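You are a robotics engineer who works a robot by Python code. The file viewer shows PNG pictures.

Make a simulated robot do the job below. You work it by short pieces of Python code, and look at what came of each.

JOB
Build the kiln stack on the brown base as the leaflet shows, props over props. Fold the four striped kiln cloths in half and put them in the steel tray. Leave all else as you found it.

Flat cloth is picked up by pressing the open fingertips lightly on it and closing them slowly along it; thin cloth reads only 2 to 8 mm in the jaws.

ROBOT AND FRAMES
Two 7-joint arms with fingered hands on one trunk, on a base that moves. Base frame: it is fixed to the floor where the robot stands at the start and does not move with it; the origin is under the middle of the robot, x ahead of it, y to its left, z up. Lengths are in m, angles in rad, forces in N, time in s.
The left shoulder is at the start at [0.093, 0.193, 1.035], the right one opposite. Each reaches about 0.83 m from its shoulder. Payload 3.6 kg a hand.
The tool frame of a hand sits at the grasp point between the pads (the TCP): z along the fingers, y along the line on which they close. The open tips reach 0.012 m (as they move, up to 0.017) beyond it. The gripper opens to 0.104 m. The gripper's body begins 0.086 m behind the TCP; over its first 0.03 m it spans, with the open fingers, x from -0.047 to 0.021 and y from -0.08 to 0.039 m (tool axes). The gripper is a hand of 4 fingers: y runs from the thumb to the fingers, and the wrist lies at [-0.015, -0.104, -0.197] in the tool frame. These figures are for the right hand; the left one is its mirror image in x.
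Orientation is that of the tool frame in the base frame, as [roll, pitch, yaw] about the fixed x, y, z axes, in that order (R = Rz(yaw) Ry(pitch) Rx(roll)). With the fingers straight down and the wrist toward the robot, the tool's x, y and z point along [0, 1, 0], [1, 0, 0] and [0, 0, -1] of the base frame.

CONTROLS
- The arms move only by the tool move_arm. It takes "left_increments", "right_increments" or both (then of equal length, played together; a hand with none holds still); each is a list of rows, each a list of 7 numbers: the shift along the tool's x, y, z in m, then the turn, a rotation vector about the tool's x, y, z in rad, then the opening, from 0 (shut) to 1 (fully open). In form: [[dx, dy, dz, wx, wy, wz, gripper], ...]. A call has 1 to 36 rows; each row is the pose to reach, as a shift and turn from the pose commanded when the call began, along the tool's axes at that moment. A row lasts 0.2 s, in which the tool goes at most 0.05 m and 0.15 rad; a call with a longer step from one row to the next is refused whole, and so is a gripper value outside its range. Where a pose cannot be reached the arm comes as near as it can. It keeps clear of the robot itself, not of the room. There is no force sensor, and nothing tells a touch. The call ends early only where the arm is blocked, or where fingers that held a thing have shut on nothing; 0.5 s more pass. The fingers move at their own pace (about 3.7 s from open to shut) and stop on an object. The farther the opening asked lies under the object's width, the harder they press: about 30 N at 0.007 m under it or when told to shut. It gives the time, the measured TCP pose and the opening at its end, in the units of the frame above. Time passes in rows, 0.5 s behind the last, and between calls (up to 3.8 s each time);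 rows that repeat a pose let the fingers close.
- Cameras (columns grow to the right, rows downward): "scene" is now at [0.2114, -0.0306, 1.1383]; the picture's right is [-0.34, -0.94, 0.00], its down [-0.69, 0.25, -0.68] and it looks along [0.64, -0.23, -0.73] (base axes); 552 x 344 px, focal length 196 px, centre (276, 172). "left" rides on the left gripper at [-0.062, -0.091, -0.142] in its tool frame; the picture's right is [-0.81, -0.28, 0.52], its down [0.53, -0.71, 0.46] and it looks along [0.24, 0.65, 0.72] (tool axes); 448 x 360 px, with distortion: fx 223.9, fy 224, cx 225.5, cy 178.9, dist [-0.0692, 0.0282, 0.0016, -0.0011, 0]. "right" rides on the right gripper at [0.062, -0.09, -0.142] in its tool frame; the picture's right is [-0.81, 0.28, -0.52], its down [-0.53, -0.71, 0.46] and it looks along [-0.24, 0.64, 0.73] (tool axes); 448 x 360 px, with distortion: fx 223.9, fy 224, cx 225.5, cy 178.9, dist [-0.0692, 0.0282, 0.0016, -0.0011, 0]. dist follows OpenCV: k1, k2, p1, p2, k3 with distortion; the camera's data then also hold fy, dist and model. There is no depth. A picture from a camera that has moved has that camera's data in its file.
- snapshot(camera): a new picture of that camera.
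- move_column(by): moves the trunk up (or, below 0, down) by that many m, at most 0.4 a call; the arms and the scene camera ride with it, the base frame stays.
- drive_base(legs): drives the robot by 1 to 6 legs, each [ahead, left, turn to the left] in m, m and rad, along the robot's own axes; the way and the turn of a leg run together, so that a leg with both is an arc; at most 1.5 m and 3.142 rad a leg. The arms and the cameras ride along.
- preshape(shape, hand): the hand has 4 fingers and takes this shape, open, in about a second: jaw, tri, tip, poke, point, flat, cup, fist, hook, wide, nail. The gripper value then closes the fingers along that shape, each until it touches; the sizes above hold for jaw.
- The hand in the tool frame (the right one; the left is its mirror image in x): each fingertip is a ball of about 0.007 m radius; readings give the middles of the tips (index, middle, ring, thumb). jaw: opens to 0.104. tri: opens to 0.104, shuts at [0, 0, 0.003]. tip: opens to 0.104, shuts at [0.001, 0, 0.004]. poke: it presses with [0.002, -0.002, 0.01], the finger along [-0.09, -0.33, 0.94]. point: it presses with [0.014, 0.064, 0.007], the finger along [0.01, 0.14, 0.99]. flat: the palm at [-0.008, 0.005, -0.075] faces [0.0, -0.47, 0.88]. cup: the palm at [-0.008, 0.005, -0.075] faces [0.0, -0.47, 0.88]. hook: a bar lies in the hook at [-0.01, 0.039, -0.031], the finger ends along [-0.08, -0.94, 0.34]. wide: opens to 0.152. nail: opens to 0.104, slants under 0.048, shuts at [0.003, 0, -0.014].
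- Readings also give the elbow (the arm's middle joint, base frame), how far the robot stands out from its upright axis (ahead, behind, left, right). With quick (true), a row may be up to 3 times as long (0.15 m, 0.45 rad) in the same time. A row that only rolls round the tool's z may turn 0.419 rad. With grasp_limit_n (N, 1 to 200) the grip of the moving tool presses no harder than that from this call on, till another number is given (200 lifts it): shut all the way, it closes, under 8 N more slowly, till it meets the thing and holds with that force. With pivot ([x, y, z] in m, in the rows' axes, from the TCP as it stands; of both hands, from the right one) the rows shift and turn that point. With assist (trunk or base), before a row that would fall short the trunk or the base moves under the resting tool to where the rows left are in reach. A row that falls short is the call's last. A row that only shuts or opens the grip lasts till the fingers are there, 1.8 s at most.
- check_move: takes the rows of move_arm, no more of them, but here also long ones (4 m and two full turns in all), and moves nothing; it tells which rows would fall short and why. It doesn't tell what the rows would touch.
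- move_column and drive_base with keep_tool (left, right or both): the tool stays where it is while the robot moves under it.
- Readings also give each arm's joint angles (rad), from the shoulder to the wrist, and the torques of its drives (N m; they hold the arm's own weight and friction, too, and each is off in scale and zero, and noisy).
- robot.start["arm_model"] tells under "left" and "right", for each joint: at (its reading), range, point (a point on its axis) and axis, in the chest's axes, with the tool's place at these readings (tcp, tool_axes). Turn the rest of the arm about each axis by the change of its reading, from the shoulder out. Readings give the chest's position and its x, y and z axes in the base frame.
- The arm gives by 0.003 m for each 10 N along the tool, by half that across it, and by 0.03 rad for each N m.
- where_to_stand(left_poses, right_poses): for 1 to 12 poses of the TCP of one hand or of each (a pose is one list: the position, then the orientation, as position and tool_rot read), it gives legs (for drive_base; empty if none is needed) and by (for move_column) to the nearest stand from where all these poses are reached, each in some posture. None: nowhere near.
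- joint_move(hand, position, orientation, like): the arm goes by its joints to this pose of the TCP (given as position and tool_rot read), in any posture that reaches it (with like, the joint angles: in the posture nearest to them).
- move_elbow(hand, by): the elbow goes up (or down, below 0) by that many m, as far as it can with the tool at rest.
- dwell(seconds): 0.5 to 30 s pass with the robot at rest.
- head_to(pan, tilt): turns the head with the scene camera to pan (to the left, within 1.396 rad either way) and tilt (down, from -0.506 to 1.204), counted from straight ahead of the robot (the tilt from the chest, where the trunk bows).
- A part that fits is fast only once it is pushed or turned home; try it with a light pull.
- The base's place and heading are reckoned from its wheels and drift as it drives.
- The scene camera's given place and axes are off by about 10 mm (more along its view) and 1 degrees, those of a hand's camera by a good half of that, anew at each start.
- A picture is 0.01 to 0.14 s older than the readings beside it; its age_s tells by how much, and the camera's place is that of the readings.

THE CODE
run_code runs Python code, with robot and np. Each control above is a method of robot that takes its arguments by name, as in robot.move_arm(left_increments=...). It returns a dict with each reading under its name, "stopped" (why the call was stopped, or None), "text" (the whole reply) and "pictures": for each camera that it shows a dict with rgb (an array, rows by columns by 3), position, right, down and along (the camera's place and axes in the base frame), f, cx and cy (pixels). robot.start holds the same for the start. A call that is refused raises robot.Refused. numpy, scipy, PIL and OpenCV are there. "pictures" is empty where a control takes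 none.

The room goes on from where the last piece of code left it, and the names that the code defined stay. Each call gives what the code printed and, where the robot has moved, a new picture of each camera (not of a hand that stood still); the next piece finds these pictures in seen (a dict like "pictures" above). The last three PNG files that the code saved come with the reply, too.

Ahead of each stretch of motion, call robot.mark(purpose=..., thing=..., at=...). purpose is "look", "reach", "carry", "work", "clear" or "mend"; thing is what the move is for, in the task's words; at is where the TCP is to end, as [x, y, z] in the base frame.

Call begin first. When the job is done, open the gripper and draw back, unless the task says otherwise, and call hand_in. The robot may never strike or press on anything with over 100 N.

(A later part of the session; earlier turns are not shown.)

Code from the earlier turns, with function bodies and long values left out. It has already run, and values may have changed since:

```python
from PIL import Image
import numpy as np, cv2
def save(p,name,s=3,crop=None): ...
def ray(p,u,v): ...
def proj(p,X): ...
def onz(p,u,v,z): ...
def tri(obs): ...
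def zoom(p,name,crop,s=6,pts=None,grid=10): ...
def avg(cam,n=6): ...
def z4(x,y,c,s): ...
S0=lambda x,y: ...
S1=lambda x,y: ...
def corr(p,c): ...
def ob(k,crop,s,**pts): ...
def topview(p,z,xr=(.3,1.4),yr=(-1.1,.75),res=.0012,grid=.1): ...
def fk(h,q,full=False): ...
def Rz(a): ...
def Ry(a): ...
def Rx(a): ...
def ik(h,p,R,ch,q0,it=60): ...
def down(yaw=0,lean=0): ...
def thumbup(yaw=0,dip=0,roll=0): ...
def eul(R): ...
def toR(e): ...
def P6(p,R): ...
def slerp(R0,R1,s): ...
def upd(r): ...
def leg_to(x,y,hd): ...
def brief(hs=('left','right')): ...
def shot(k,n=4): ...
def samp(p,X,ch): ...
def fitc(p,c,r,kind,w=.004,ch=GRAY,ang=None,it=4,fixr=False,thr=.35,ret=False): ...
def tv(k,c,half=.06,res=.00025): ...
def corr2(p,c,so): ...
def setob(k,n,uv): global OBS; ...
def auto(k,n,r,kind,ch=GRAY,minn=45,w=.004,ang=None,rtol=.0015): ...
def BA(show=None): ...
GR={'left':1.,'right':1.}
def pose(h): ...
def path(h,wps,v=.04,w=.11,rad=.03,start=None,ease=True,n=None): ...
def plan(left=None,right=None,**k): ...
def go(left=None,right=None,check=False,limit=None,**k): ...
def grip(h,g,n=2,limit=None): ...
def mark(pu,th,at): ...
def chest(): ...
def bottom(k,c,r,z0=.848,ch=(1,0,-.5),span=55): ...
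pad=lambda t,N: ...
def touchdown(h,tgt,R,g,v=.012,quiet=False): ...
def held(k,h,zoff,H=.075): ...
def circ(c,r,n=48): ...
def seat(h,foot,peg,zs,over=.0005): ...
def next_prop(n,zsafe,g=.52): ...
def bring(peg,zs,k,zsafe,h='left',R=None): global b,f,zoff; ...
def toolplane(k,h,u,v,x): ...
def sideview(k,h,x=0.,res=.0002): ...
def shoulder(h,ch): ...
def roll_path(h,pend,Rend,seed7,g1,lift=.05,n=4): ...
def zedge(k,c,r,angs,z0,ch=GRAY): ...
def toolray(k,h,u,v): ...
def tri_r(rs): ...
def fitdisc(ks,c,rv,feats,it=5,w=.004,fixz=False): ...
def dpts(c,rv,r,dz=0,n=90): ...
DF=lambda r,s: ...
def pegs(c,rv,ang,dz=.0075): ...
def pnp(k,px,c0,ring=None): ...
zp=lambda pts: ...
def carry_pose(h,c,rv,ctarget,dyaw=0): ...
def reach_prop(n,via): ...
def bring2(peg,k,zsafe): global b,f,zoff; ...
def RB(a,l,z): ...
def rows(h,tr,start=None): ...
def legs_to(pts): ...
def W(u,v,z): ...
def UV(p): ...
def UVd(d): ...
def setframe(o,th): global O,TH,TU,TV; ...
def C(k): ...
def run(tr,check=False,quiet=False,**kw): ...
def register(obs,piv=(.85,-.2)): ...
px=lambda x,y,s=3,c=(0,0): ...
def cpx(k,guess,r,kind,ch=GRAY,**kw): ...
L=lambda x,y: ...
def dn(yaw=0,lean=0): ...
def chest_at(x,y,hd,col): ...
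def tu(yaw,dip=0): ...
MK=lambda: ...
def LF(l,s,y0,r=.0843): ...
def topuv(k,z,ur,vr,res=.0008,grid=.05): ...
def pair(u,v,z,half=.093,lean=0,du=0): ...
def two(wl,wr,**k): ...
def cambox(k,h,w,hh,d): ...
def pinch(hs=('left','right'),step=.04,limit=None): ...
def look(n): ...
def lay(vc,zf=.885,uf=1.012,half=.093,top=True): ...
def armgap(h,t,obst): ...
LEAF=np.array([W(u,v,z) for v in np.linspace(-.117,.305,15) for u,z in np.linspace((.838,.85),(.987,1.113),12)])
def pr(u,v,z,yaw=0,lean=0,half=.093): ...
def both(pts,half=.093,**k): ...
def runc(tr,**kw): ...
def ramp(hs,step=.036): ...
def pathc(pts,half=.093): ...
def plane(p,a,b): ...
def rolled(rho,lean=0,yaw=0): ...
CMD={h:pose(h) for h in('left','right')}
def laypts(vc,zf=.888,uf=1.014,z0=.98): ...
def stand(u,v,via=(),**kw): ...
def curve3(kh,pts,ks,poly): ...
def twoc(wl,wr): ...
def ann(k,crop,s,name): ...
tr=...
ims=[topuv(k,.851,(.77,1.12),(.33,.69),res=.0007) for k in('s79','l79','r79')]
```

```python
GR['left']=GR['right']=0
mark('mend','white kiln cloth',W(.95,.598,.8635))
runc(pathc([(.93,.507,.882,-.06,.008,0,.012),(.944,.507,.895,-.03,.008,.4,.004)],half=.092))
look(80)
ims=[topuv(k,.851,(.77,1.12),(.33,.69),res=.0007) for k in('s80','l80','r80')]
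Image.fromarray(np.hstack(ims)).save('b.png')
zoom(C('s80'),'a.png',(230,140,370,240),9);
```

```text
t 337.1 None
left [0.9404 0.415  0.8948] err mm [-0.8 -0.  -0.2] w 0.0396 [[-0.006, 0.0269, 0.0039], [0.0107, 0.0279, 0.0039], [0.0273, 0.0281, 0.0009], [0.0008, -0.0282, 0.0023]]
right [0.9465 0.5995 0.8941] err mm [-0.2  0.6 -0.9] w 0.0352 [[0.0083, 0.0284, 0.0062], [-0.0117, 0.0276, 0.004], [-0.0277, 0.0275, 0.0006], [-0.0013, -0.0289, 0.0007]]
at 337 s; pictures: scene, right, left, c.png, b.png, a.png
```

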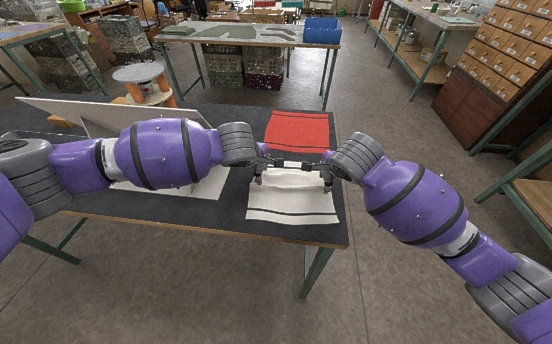

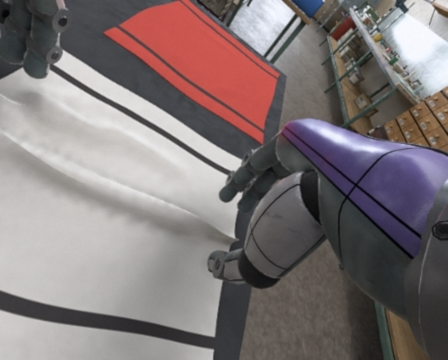

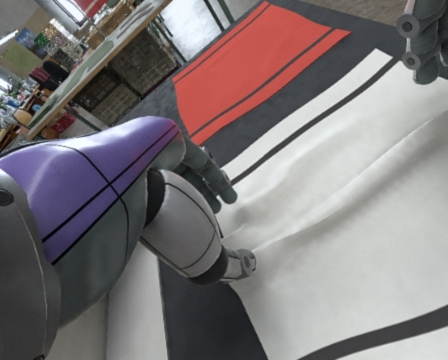

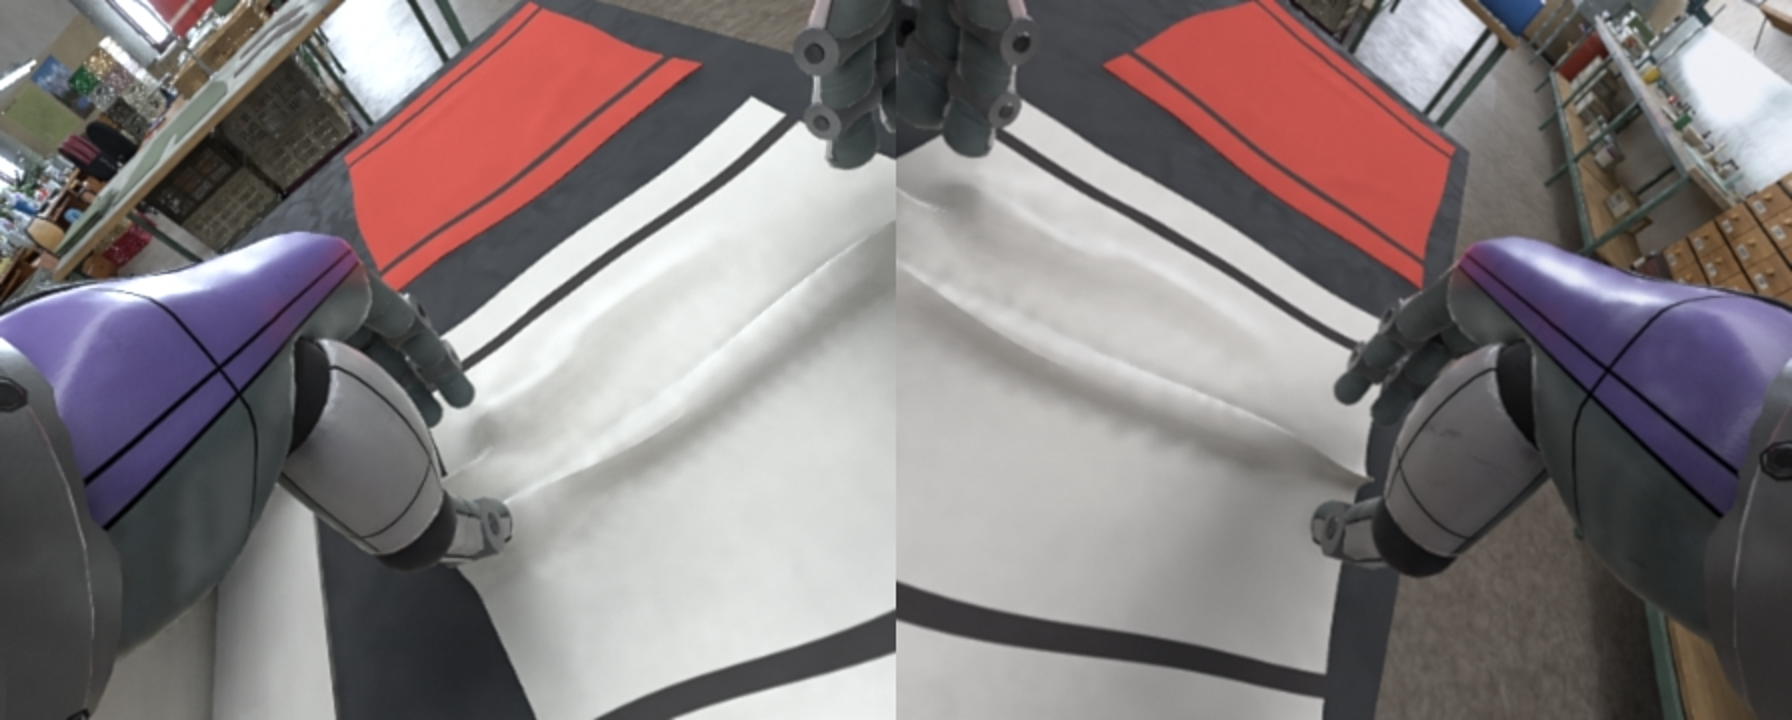

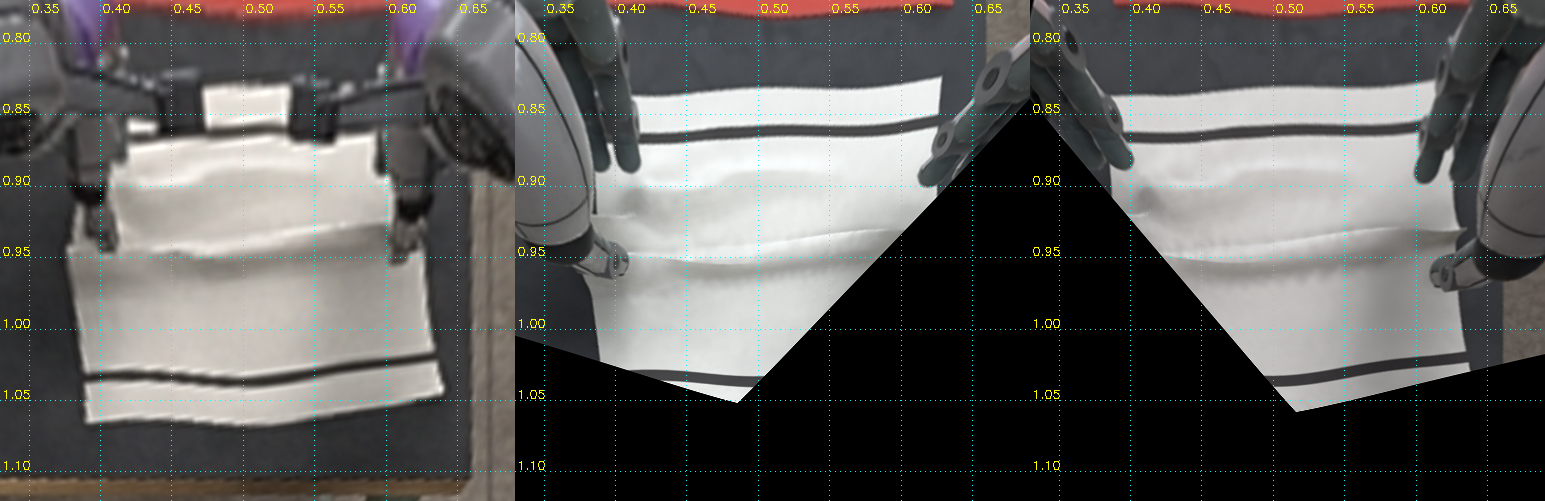

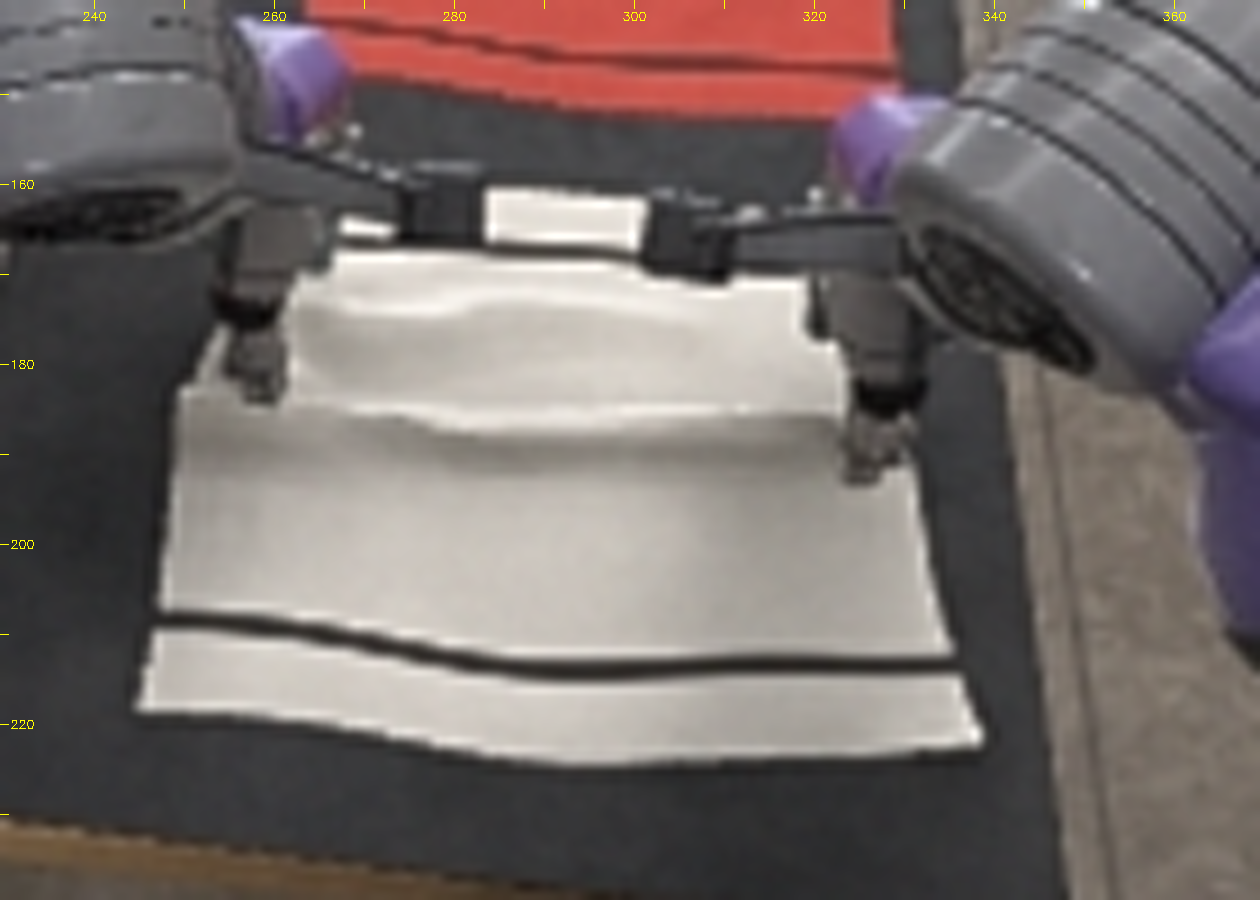

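```python
tr=pathc([(.9465,.506,.878,.07,.008,.4,.012),(.9465,.506,.861,.07,.008,.4,.008)],half=.091)
mark('reach','white kiln cloth',tr['right'][-1][0])
runc(tr)
look(81)
ims=[topuv(k,.858,(.85,1.05),(.33,.69),res=.0006) for k in('l81','r81')]
mark('work','white kiln cloth',tr['right'][-1][0])
ramp(['left','right'])
look(82)
ims2=[topuv(k,.858,(.85,1.05),(.33,.69),res=.0006) for k in('l82','r82')]
Image.fromarray(np.vstack([np.hstack(ims),np.hstack(ims2)])).save('b.png')
```

```text
t 338.9 None
left [0.9521 0.4155 0.8621] err mm [-0.7  0.3  1.1] w 0.0411 [[-0.006, 0.0269, 0.0039], [0.0107, 0.0268, 0.0043], [0.0273, 0.0281, 0.0009], [0.0008, -0.0282, 0.0023]]
right [0.9399 0.5971 0.8627] err mm [-0.3  0.3  1.7] w 0.0411 [[0.0064, 0.0278, 0.0037], [-0.0113, 0.0269, 0.0044], [-0.0286, 0.0275, -0.0006], [-0.0015, -0.0287, 0.0032]]
t 343.7 None
left [0.9524 0.4161 0.8638] err mm [-0.4  0.9  2.8] w 0.0 [[-0.0067, 0.0032, 0.0038], [0.0105, 0.0038, 0.0025], [0.0277, -0.0002, -0.0008], [0.0026, -0.0047, 0.0037]]
right [0.9411 0.595  0.8625] err mm [ 1.  -1.8  1.5] w 0.0015 [[0.0075, 0.0076, 0.0041], [-0.0114, 0.0092, 0.0047], [-0.028, 0.0029, 0.0009], [-0.0011, 0.0018, -0.0006]]
at 345 s; pictures: scene, right, left, c.png, b.png
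```

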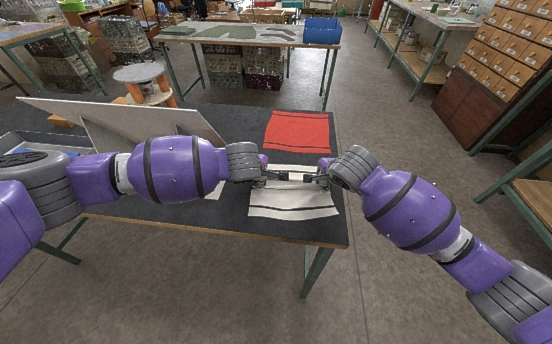

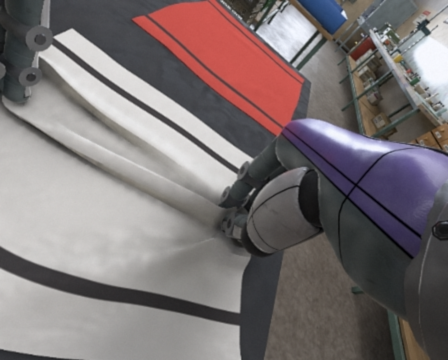

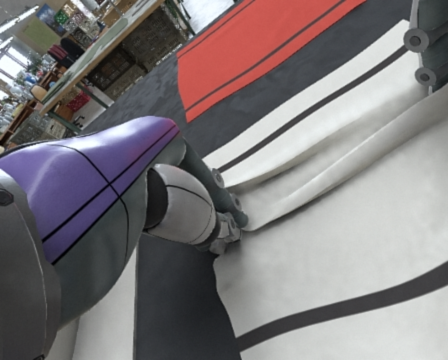

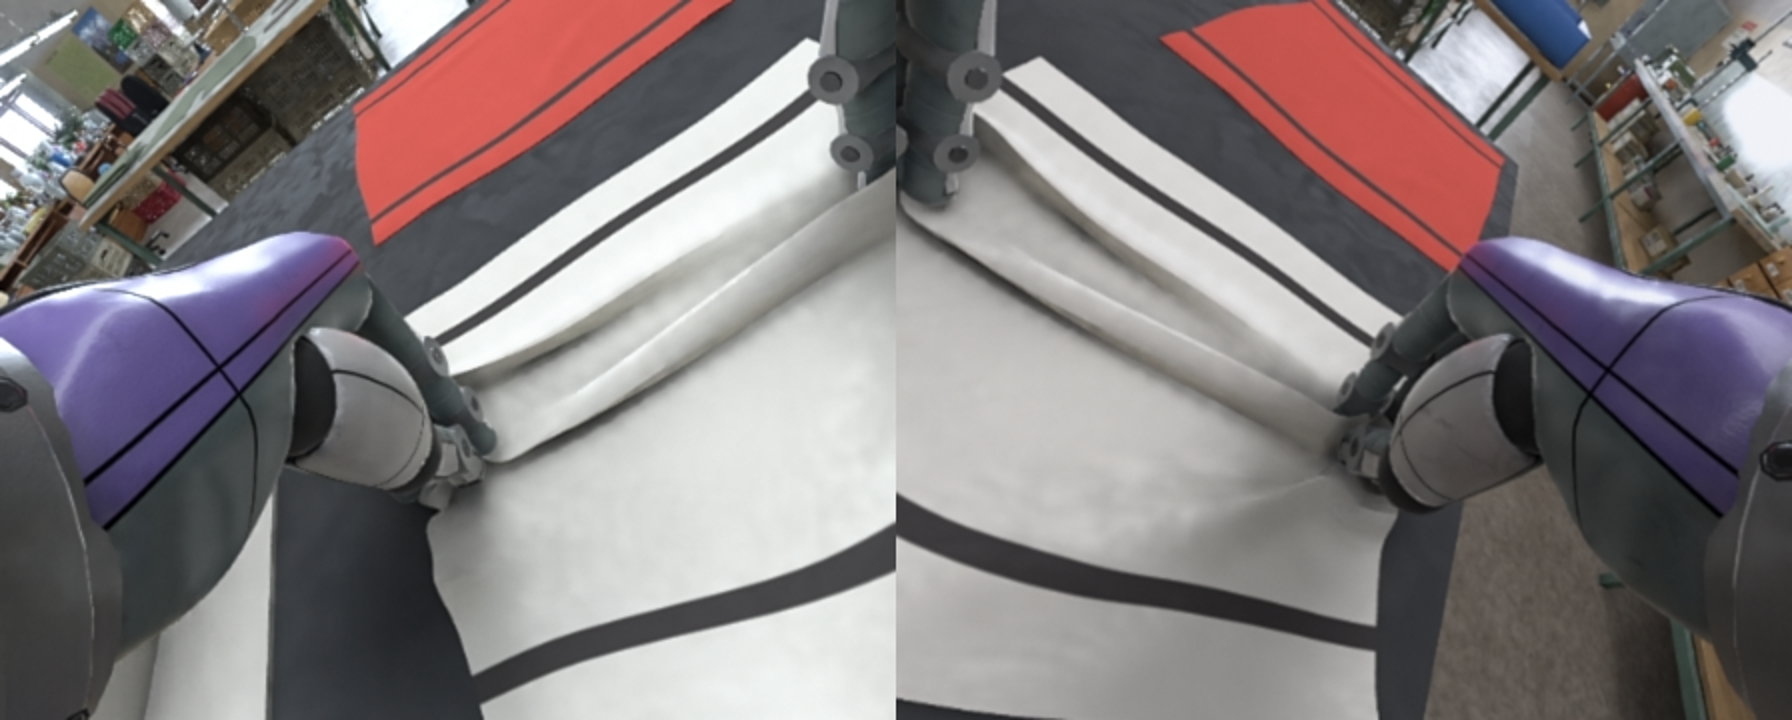

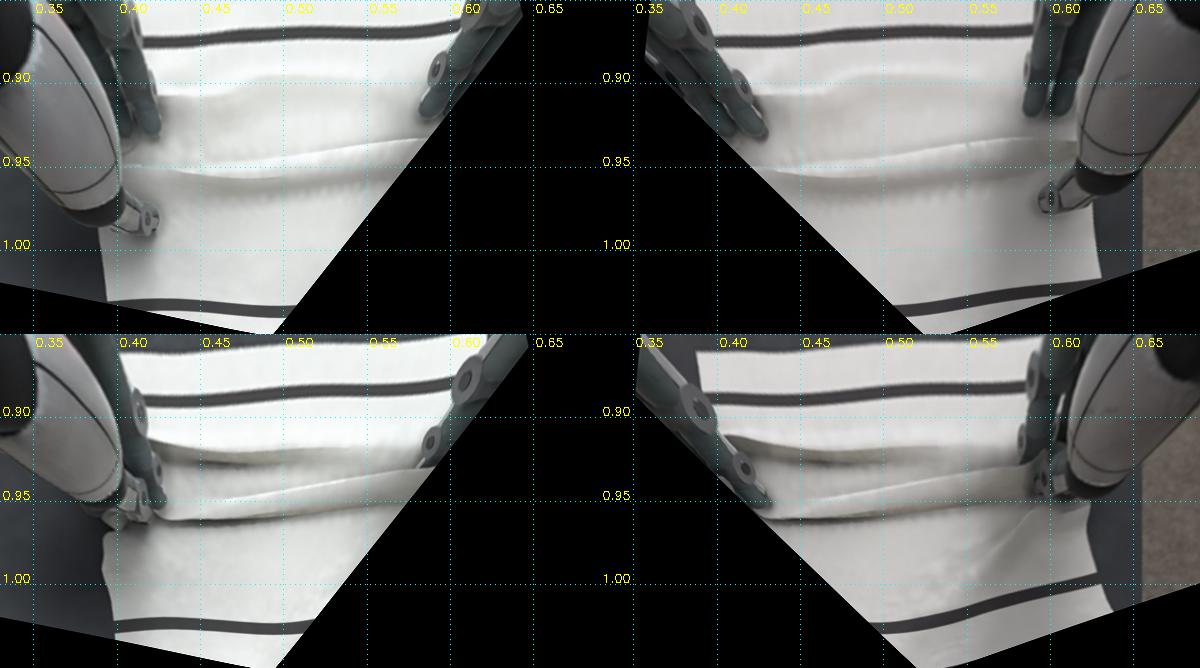

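```python
runc(pathc([(.95,.506,.905,.07,.008,0,.012)],half=.0905))
look(83)
zoom(C('s83'),'a.png',(230,140,370,240),9);
```

```text
t 346.8 None
left [0.9557 0.4177 0.9044] err mm [-0.6  1.9 -0.6] w 0.0 [[-0.0066, 0.0002, 0.0044], [0.0138, 0.0063, 0.0038], [0.0277, -0.0002, -0.0008], [0.003, 0.0017, 0.002]]
right [0.944  0.5947 0.9033] err mm [ 0.3 -1.5 -1.7] w 0.0007 [[0.0075, 0.0091, 0.0038], [-0.0122, 0.0088, 0.0037], [-0.0273, 0.0015, 0.0007], [-0.0017, 0.002, -0.0016]]
at 347 s; pictures: scene, right, left, c.png, a.png
```

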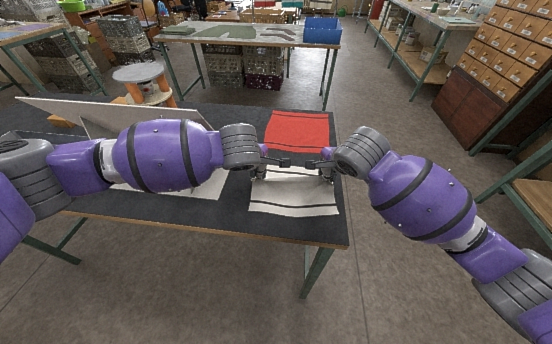

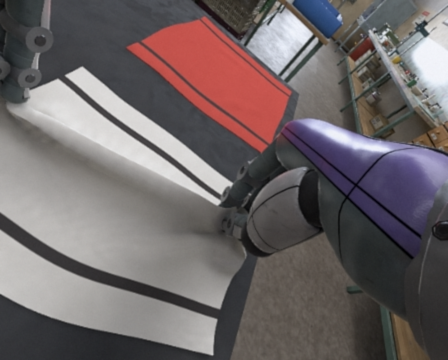

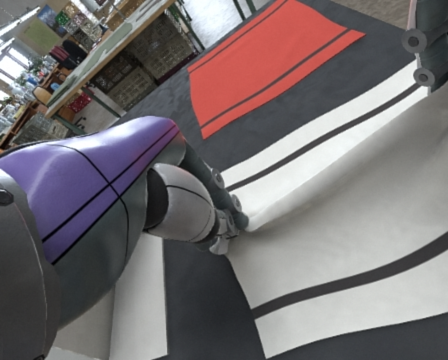

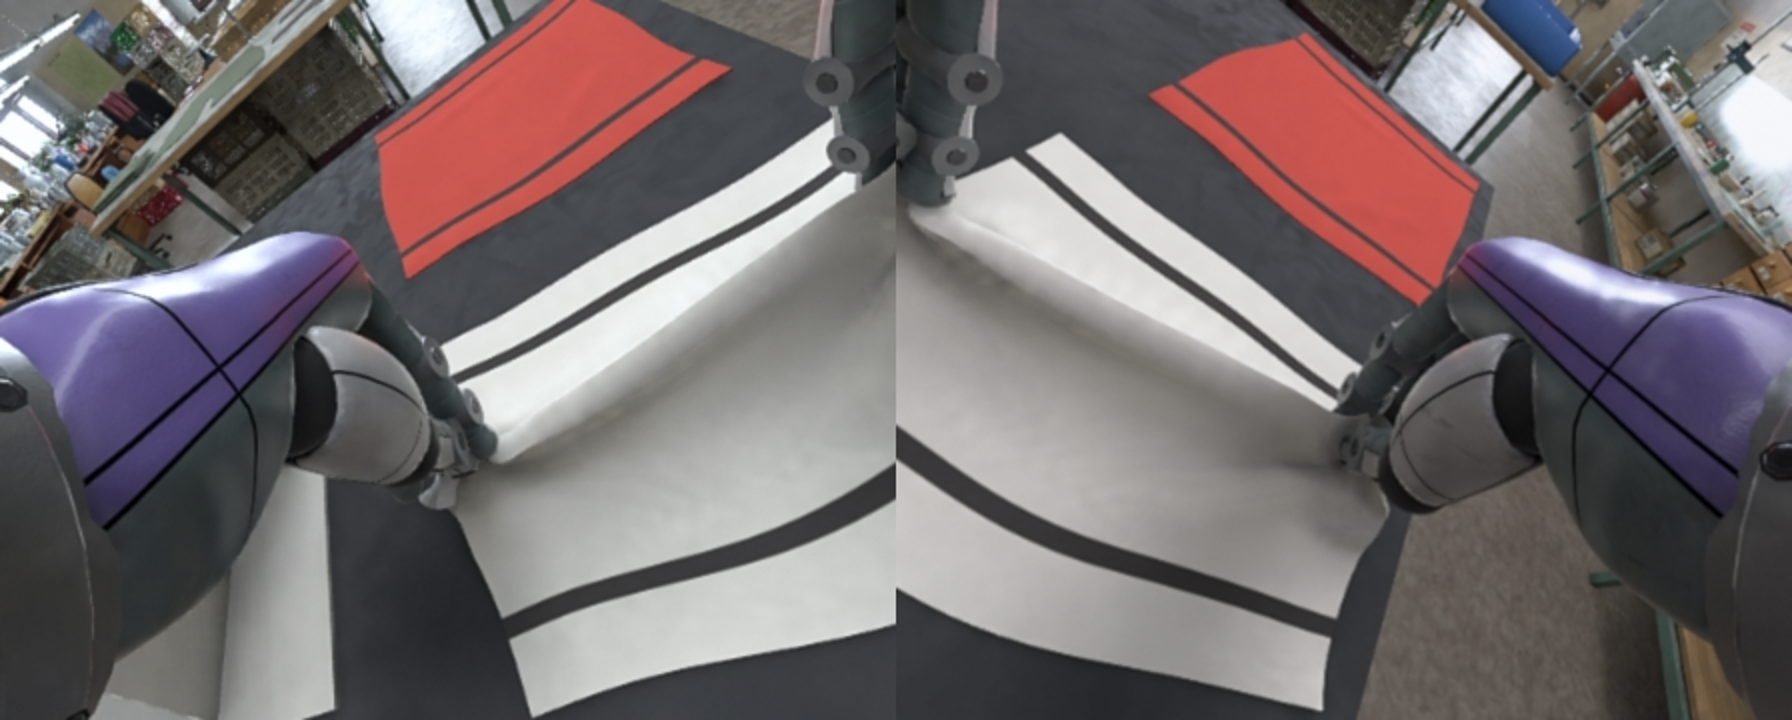

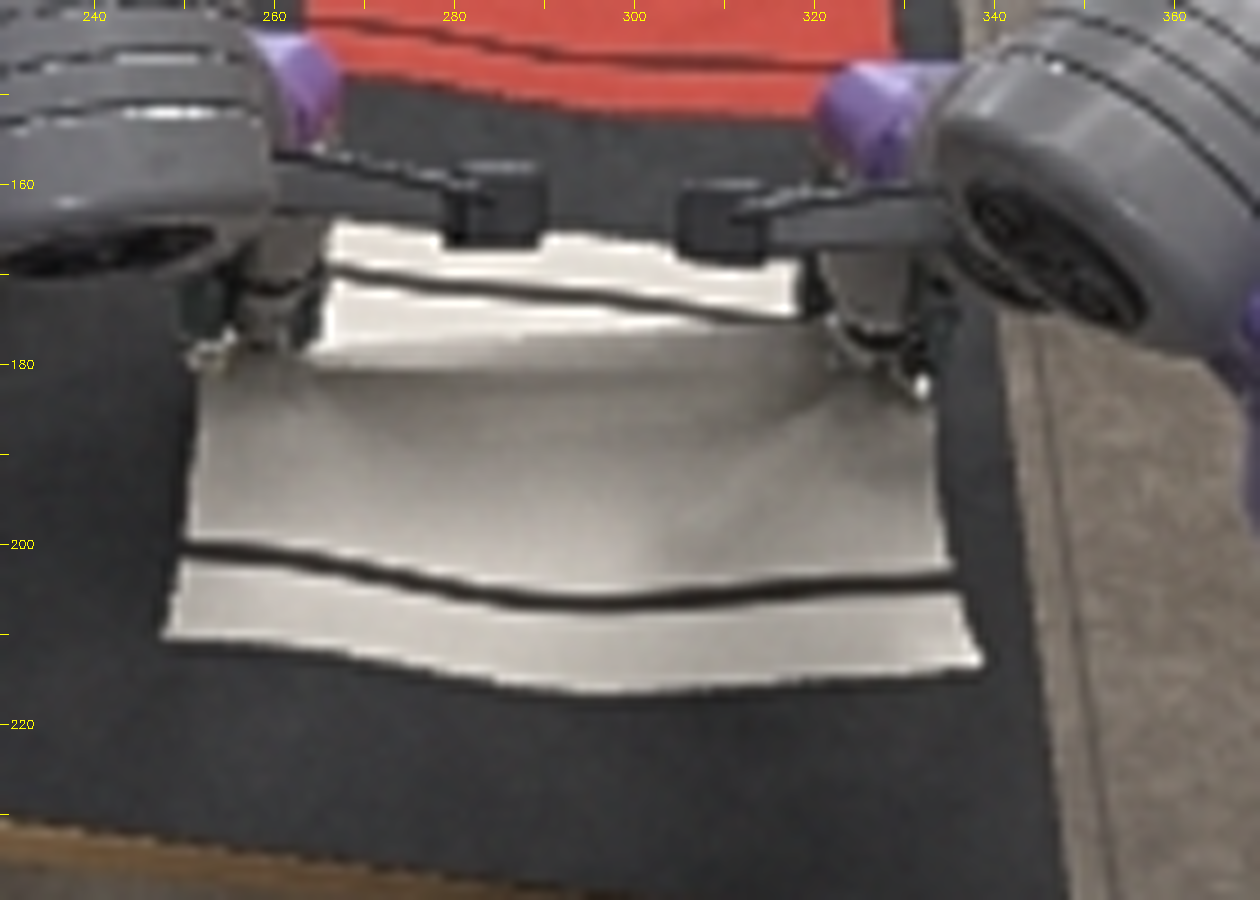

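```python
tr=pathc([(.953,.508,.915,.07,.008,0,.012),(.975,.53,.98,.06,.04,0,.022),(1.045,.60,1.04,.035,.1,0,.025)],half=.0872)
for x in armgap('left',tr['left'],LEAF)[::3]: print(x)
if run(tr,check=True):
    mark('work','white kiln cloth',tr['right'][-1][0])
    runc(tr);brief()
    look(84)
    zoom(C('s84'),'a.png',(260,120,440,260),7);
```

```text
(np.float64(0.117), np.float64(0.0), [1.2, 0.15, 1.13])
(np.float64(0.138), np.float64(0.0), [1.19, 0.16, 1.15])
(np.float64(0.175), np.float64(0.0), [1.17, 0.17, 1.2])
(np.float64(0.217), np.float64(0.0), [1.15, 0.21, 1.26])
every row is in reach
t 349.4 None
left [1.0471 0.5133 1.0398] err mm [-1.   0.4 -0.2] w 0.0 [[-0.0089, -0.002, 0.0022], [0.0132, 0.0056, 0.004], [0.0278, 0.0038, -0.0003], [0.002, 0.0039, -0.0012]]
right [1.0419 0.6872 1.0386] err mm [-0.1  0.1 -1.4] w 0.0007 [[0.0075, 0.0091, 0.0038], [-0.0122, 0.0088, 0.0037], [-0.0273, 0.0015, 0.0007], [-0.0017, 0.002, -0.0016]]
t 349.4 stopped None base [1.5627, 0.2334, 2.986] chest [1.5311, 0.2384, 1.2346]
left UV [1.0471 0.5133 1.0398] rot [3.037, 0.002, -1.725] w 0.0 q [1.789, 0.421, -1.412, 2.225, 0.733, -1.838, 1.616] elbow [1.15 0.22 1.18]
right UV [1.0419 0.6872 1.0386] rot [3.047, -0.005, -1.726] w 0.0007 q [1.079, 0.864, -0.557, 2.44, 0.684, -1.773, 0.963] elbow [1.26 0.93 1.08]
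at 351 s; pictures: scene, right, left, c.png, a.png
```

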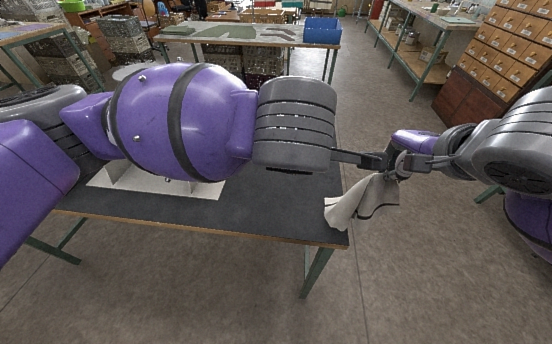

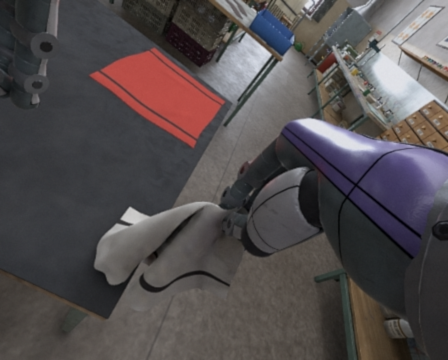

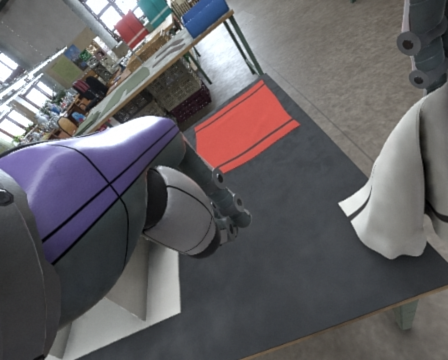

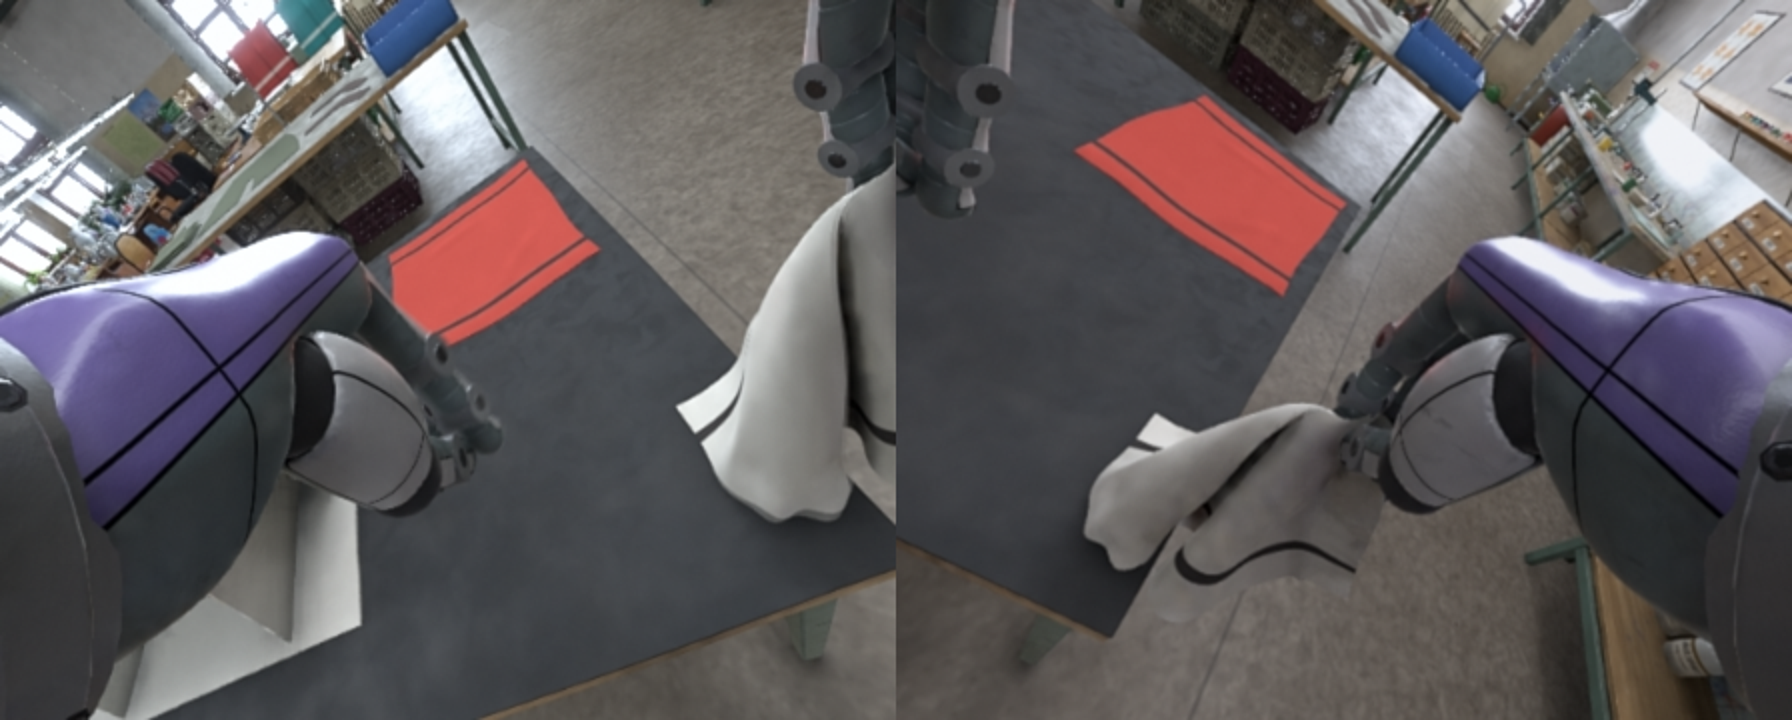

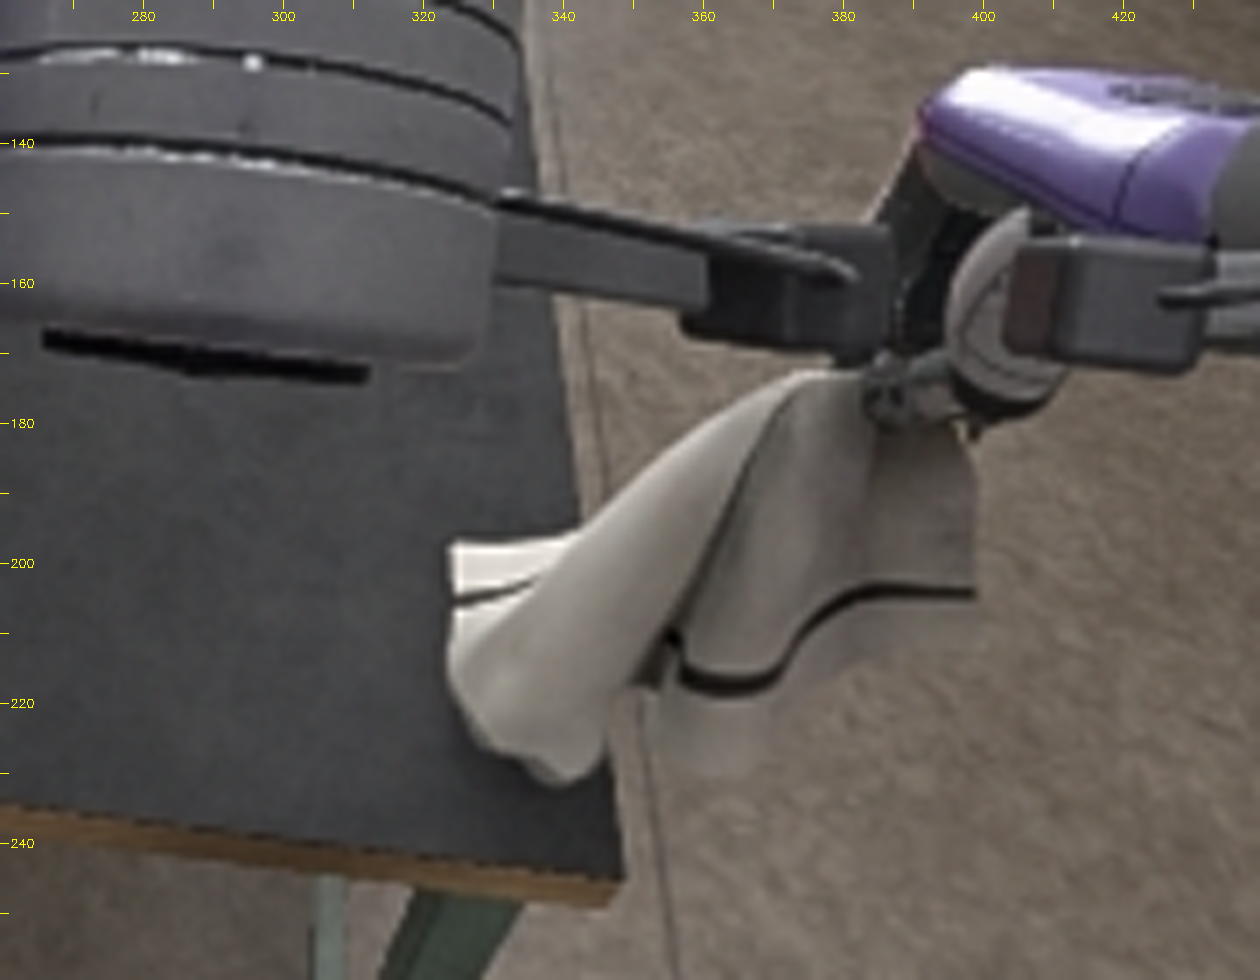

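```python
wr=[(W(1.01,.665,1.10),dn(.03,.15),0,.02),(W(.985,.625,1.135),dn(0,.2),0,.015)]
wl=[(W(1.04,.46,1.0),rolled(.55,.05),.35,.025),(W(1.02,.455,.945),rolled(1.05),.6,.02)]
tr=twoc(wl,wr)
for x in armgap('left',tr['left'],LEAF)[::3]: print(x)
if run(tr,check=True):
    mark('mend','white kiln cloth',tr['right'][-1][0])
    runc(tr);brief()
    look(85)
    zoom(C('s85'),'a.png',(240,80,420,240),6);
```

```text
(np.float64(0.217), np.float64(0.0), [1.15, 0.21, 1.26])
(np.float64(0.183), np.float64(0.0), [1.2, 0.12, 1.21])
(np.float64(0.146), np.float64(0.0), [1.27, 0.07, 1.17])
(np.float64(0.143), np.float64(0.0), [1.3, 0.06, 1.14])
every row is in reach
t 353.3 None
left [1.0185 0.4547 0.9447] err mm [-1.5 -0.3 -0.3] w 0.0599 [[-0.0063, 0.0378, 0.0038], [0.0111, 0.0384, 0.0032], [0.0278, 0.0379, 0.0004], [-0.0007, -0.0384, 0.0032]]
right [0.9843 0.6256 1.1337] err mm [-0.7  0.6 -1.3] w 0.0007 [[0.0075, 0.0091, 0.0038], [-0.0122, 0.0088, 0.0037], [-0.0273, 0.0015, 0.0007], [-0.0017, 0.0011, -0.0004]]
t 353.3 stopped None base [1.5627, 0.2334, 2.986] chest [1.5315, 0.2384, 1.2357]
left UV [1.0185 0.4547 0.9447] rot [3.138, 1.047, -1.764] w 0.0599 q [1.197, 1.038, -1.318, 1.99, 0.712, -0.201, 1.6] elbow [1.31 0.07 1.11]
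right UV [0.9843 0.6256 1.1337] rot [2.944, 0.0, -1.759] w 0.0007 q [1.639, 0.7, -0.906, 2.222, 0.761, -1.845, 1.131] elbow [1.17 0.89 1.16]
at 354 s; pictures: scene, right, left, c.png, a.png
```

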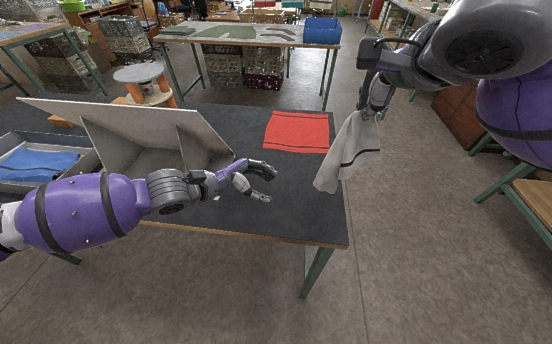

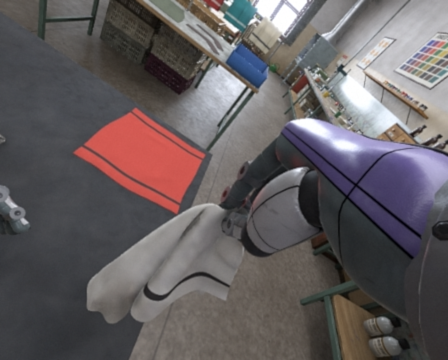

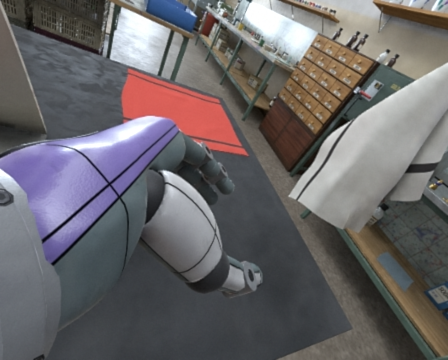

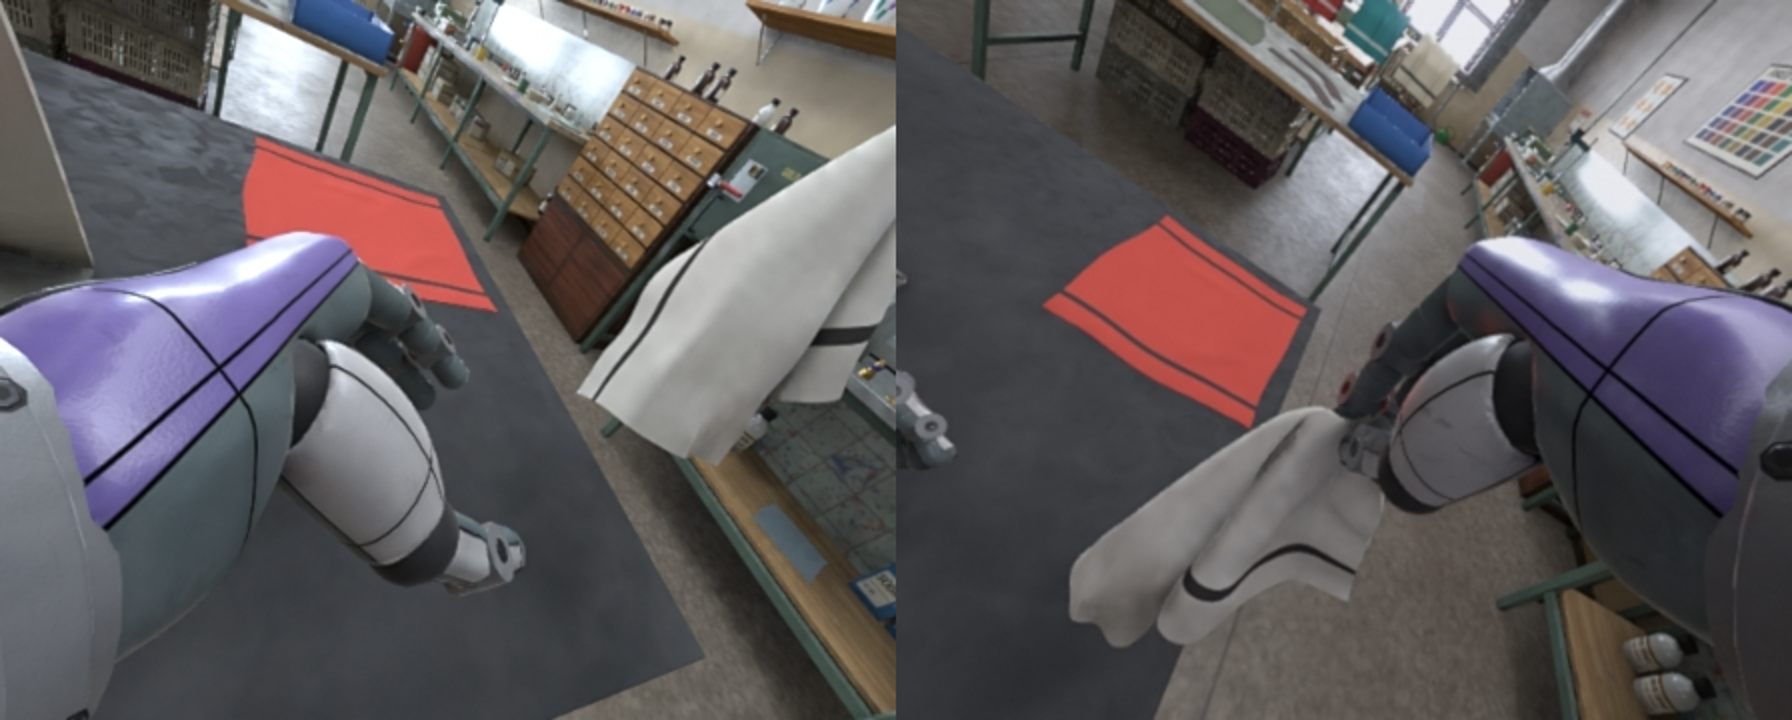

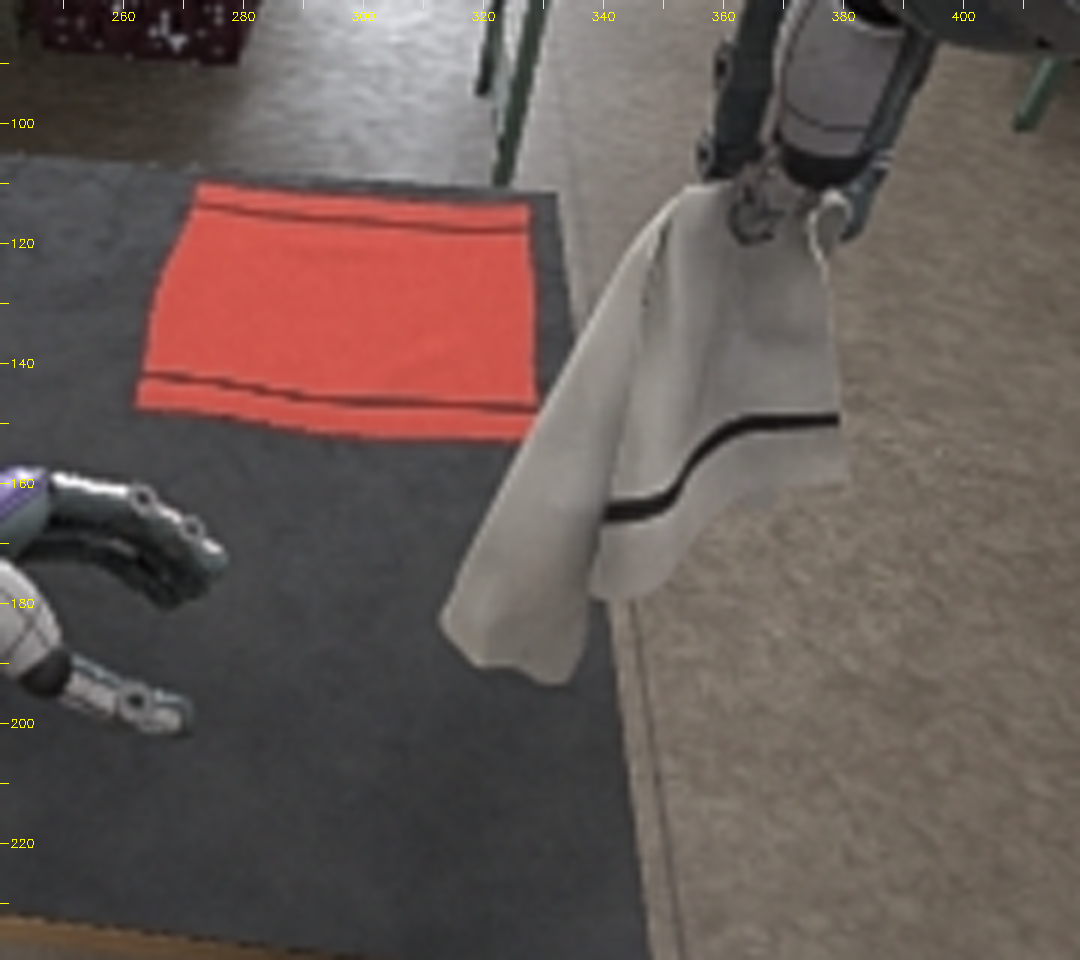

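```python
look(86)
zoom(C('l86'),'a.png',(280,100,448,245),8)
zoom(C('r86'),'b.png',(75,225,195,335),9)
zoom(C('s86'),'c.png',(305,160,355,200),20,grid=5);
```

```text
at 354 s; pictures: a.png, b.png, c.png
```

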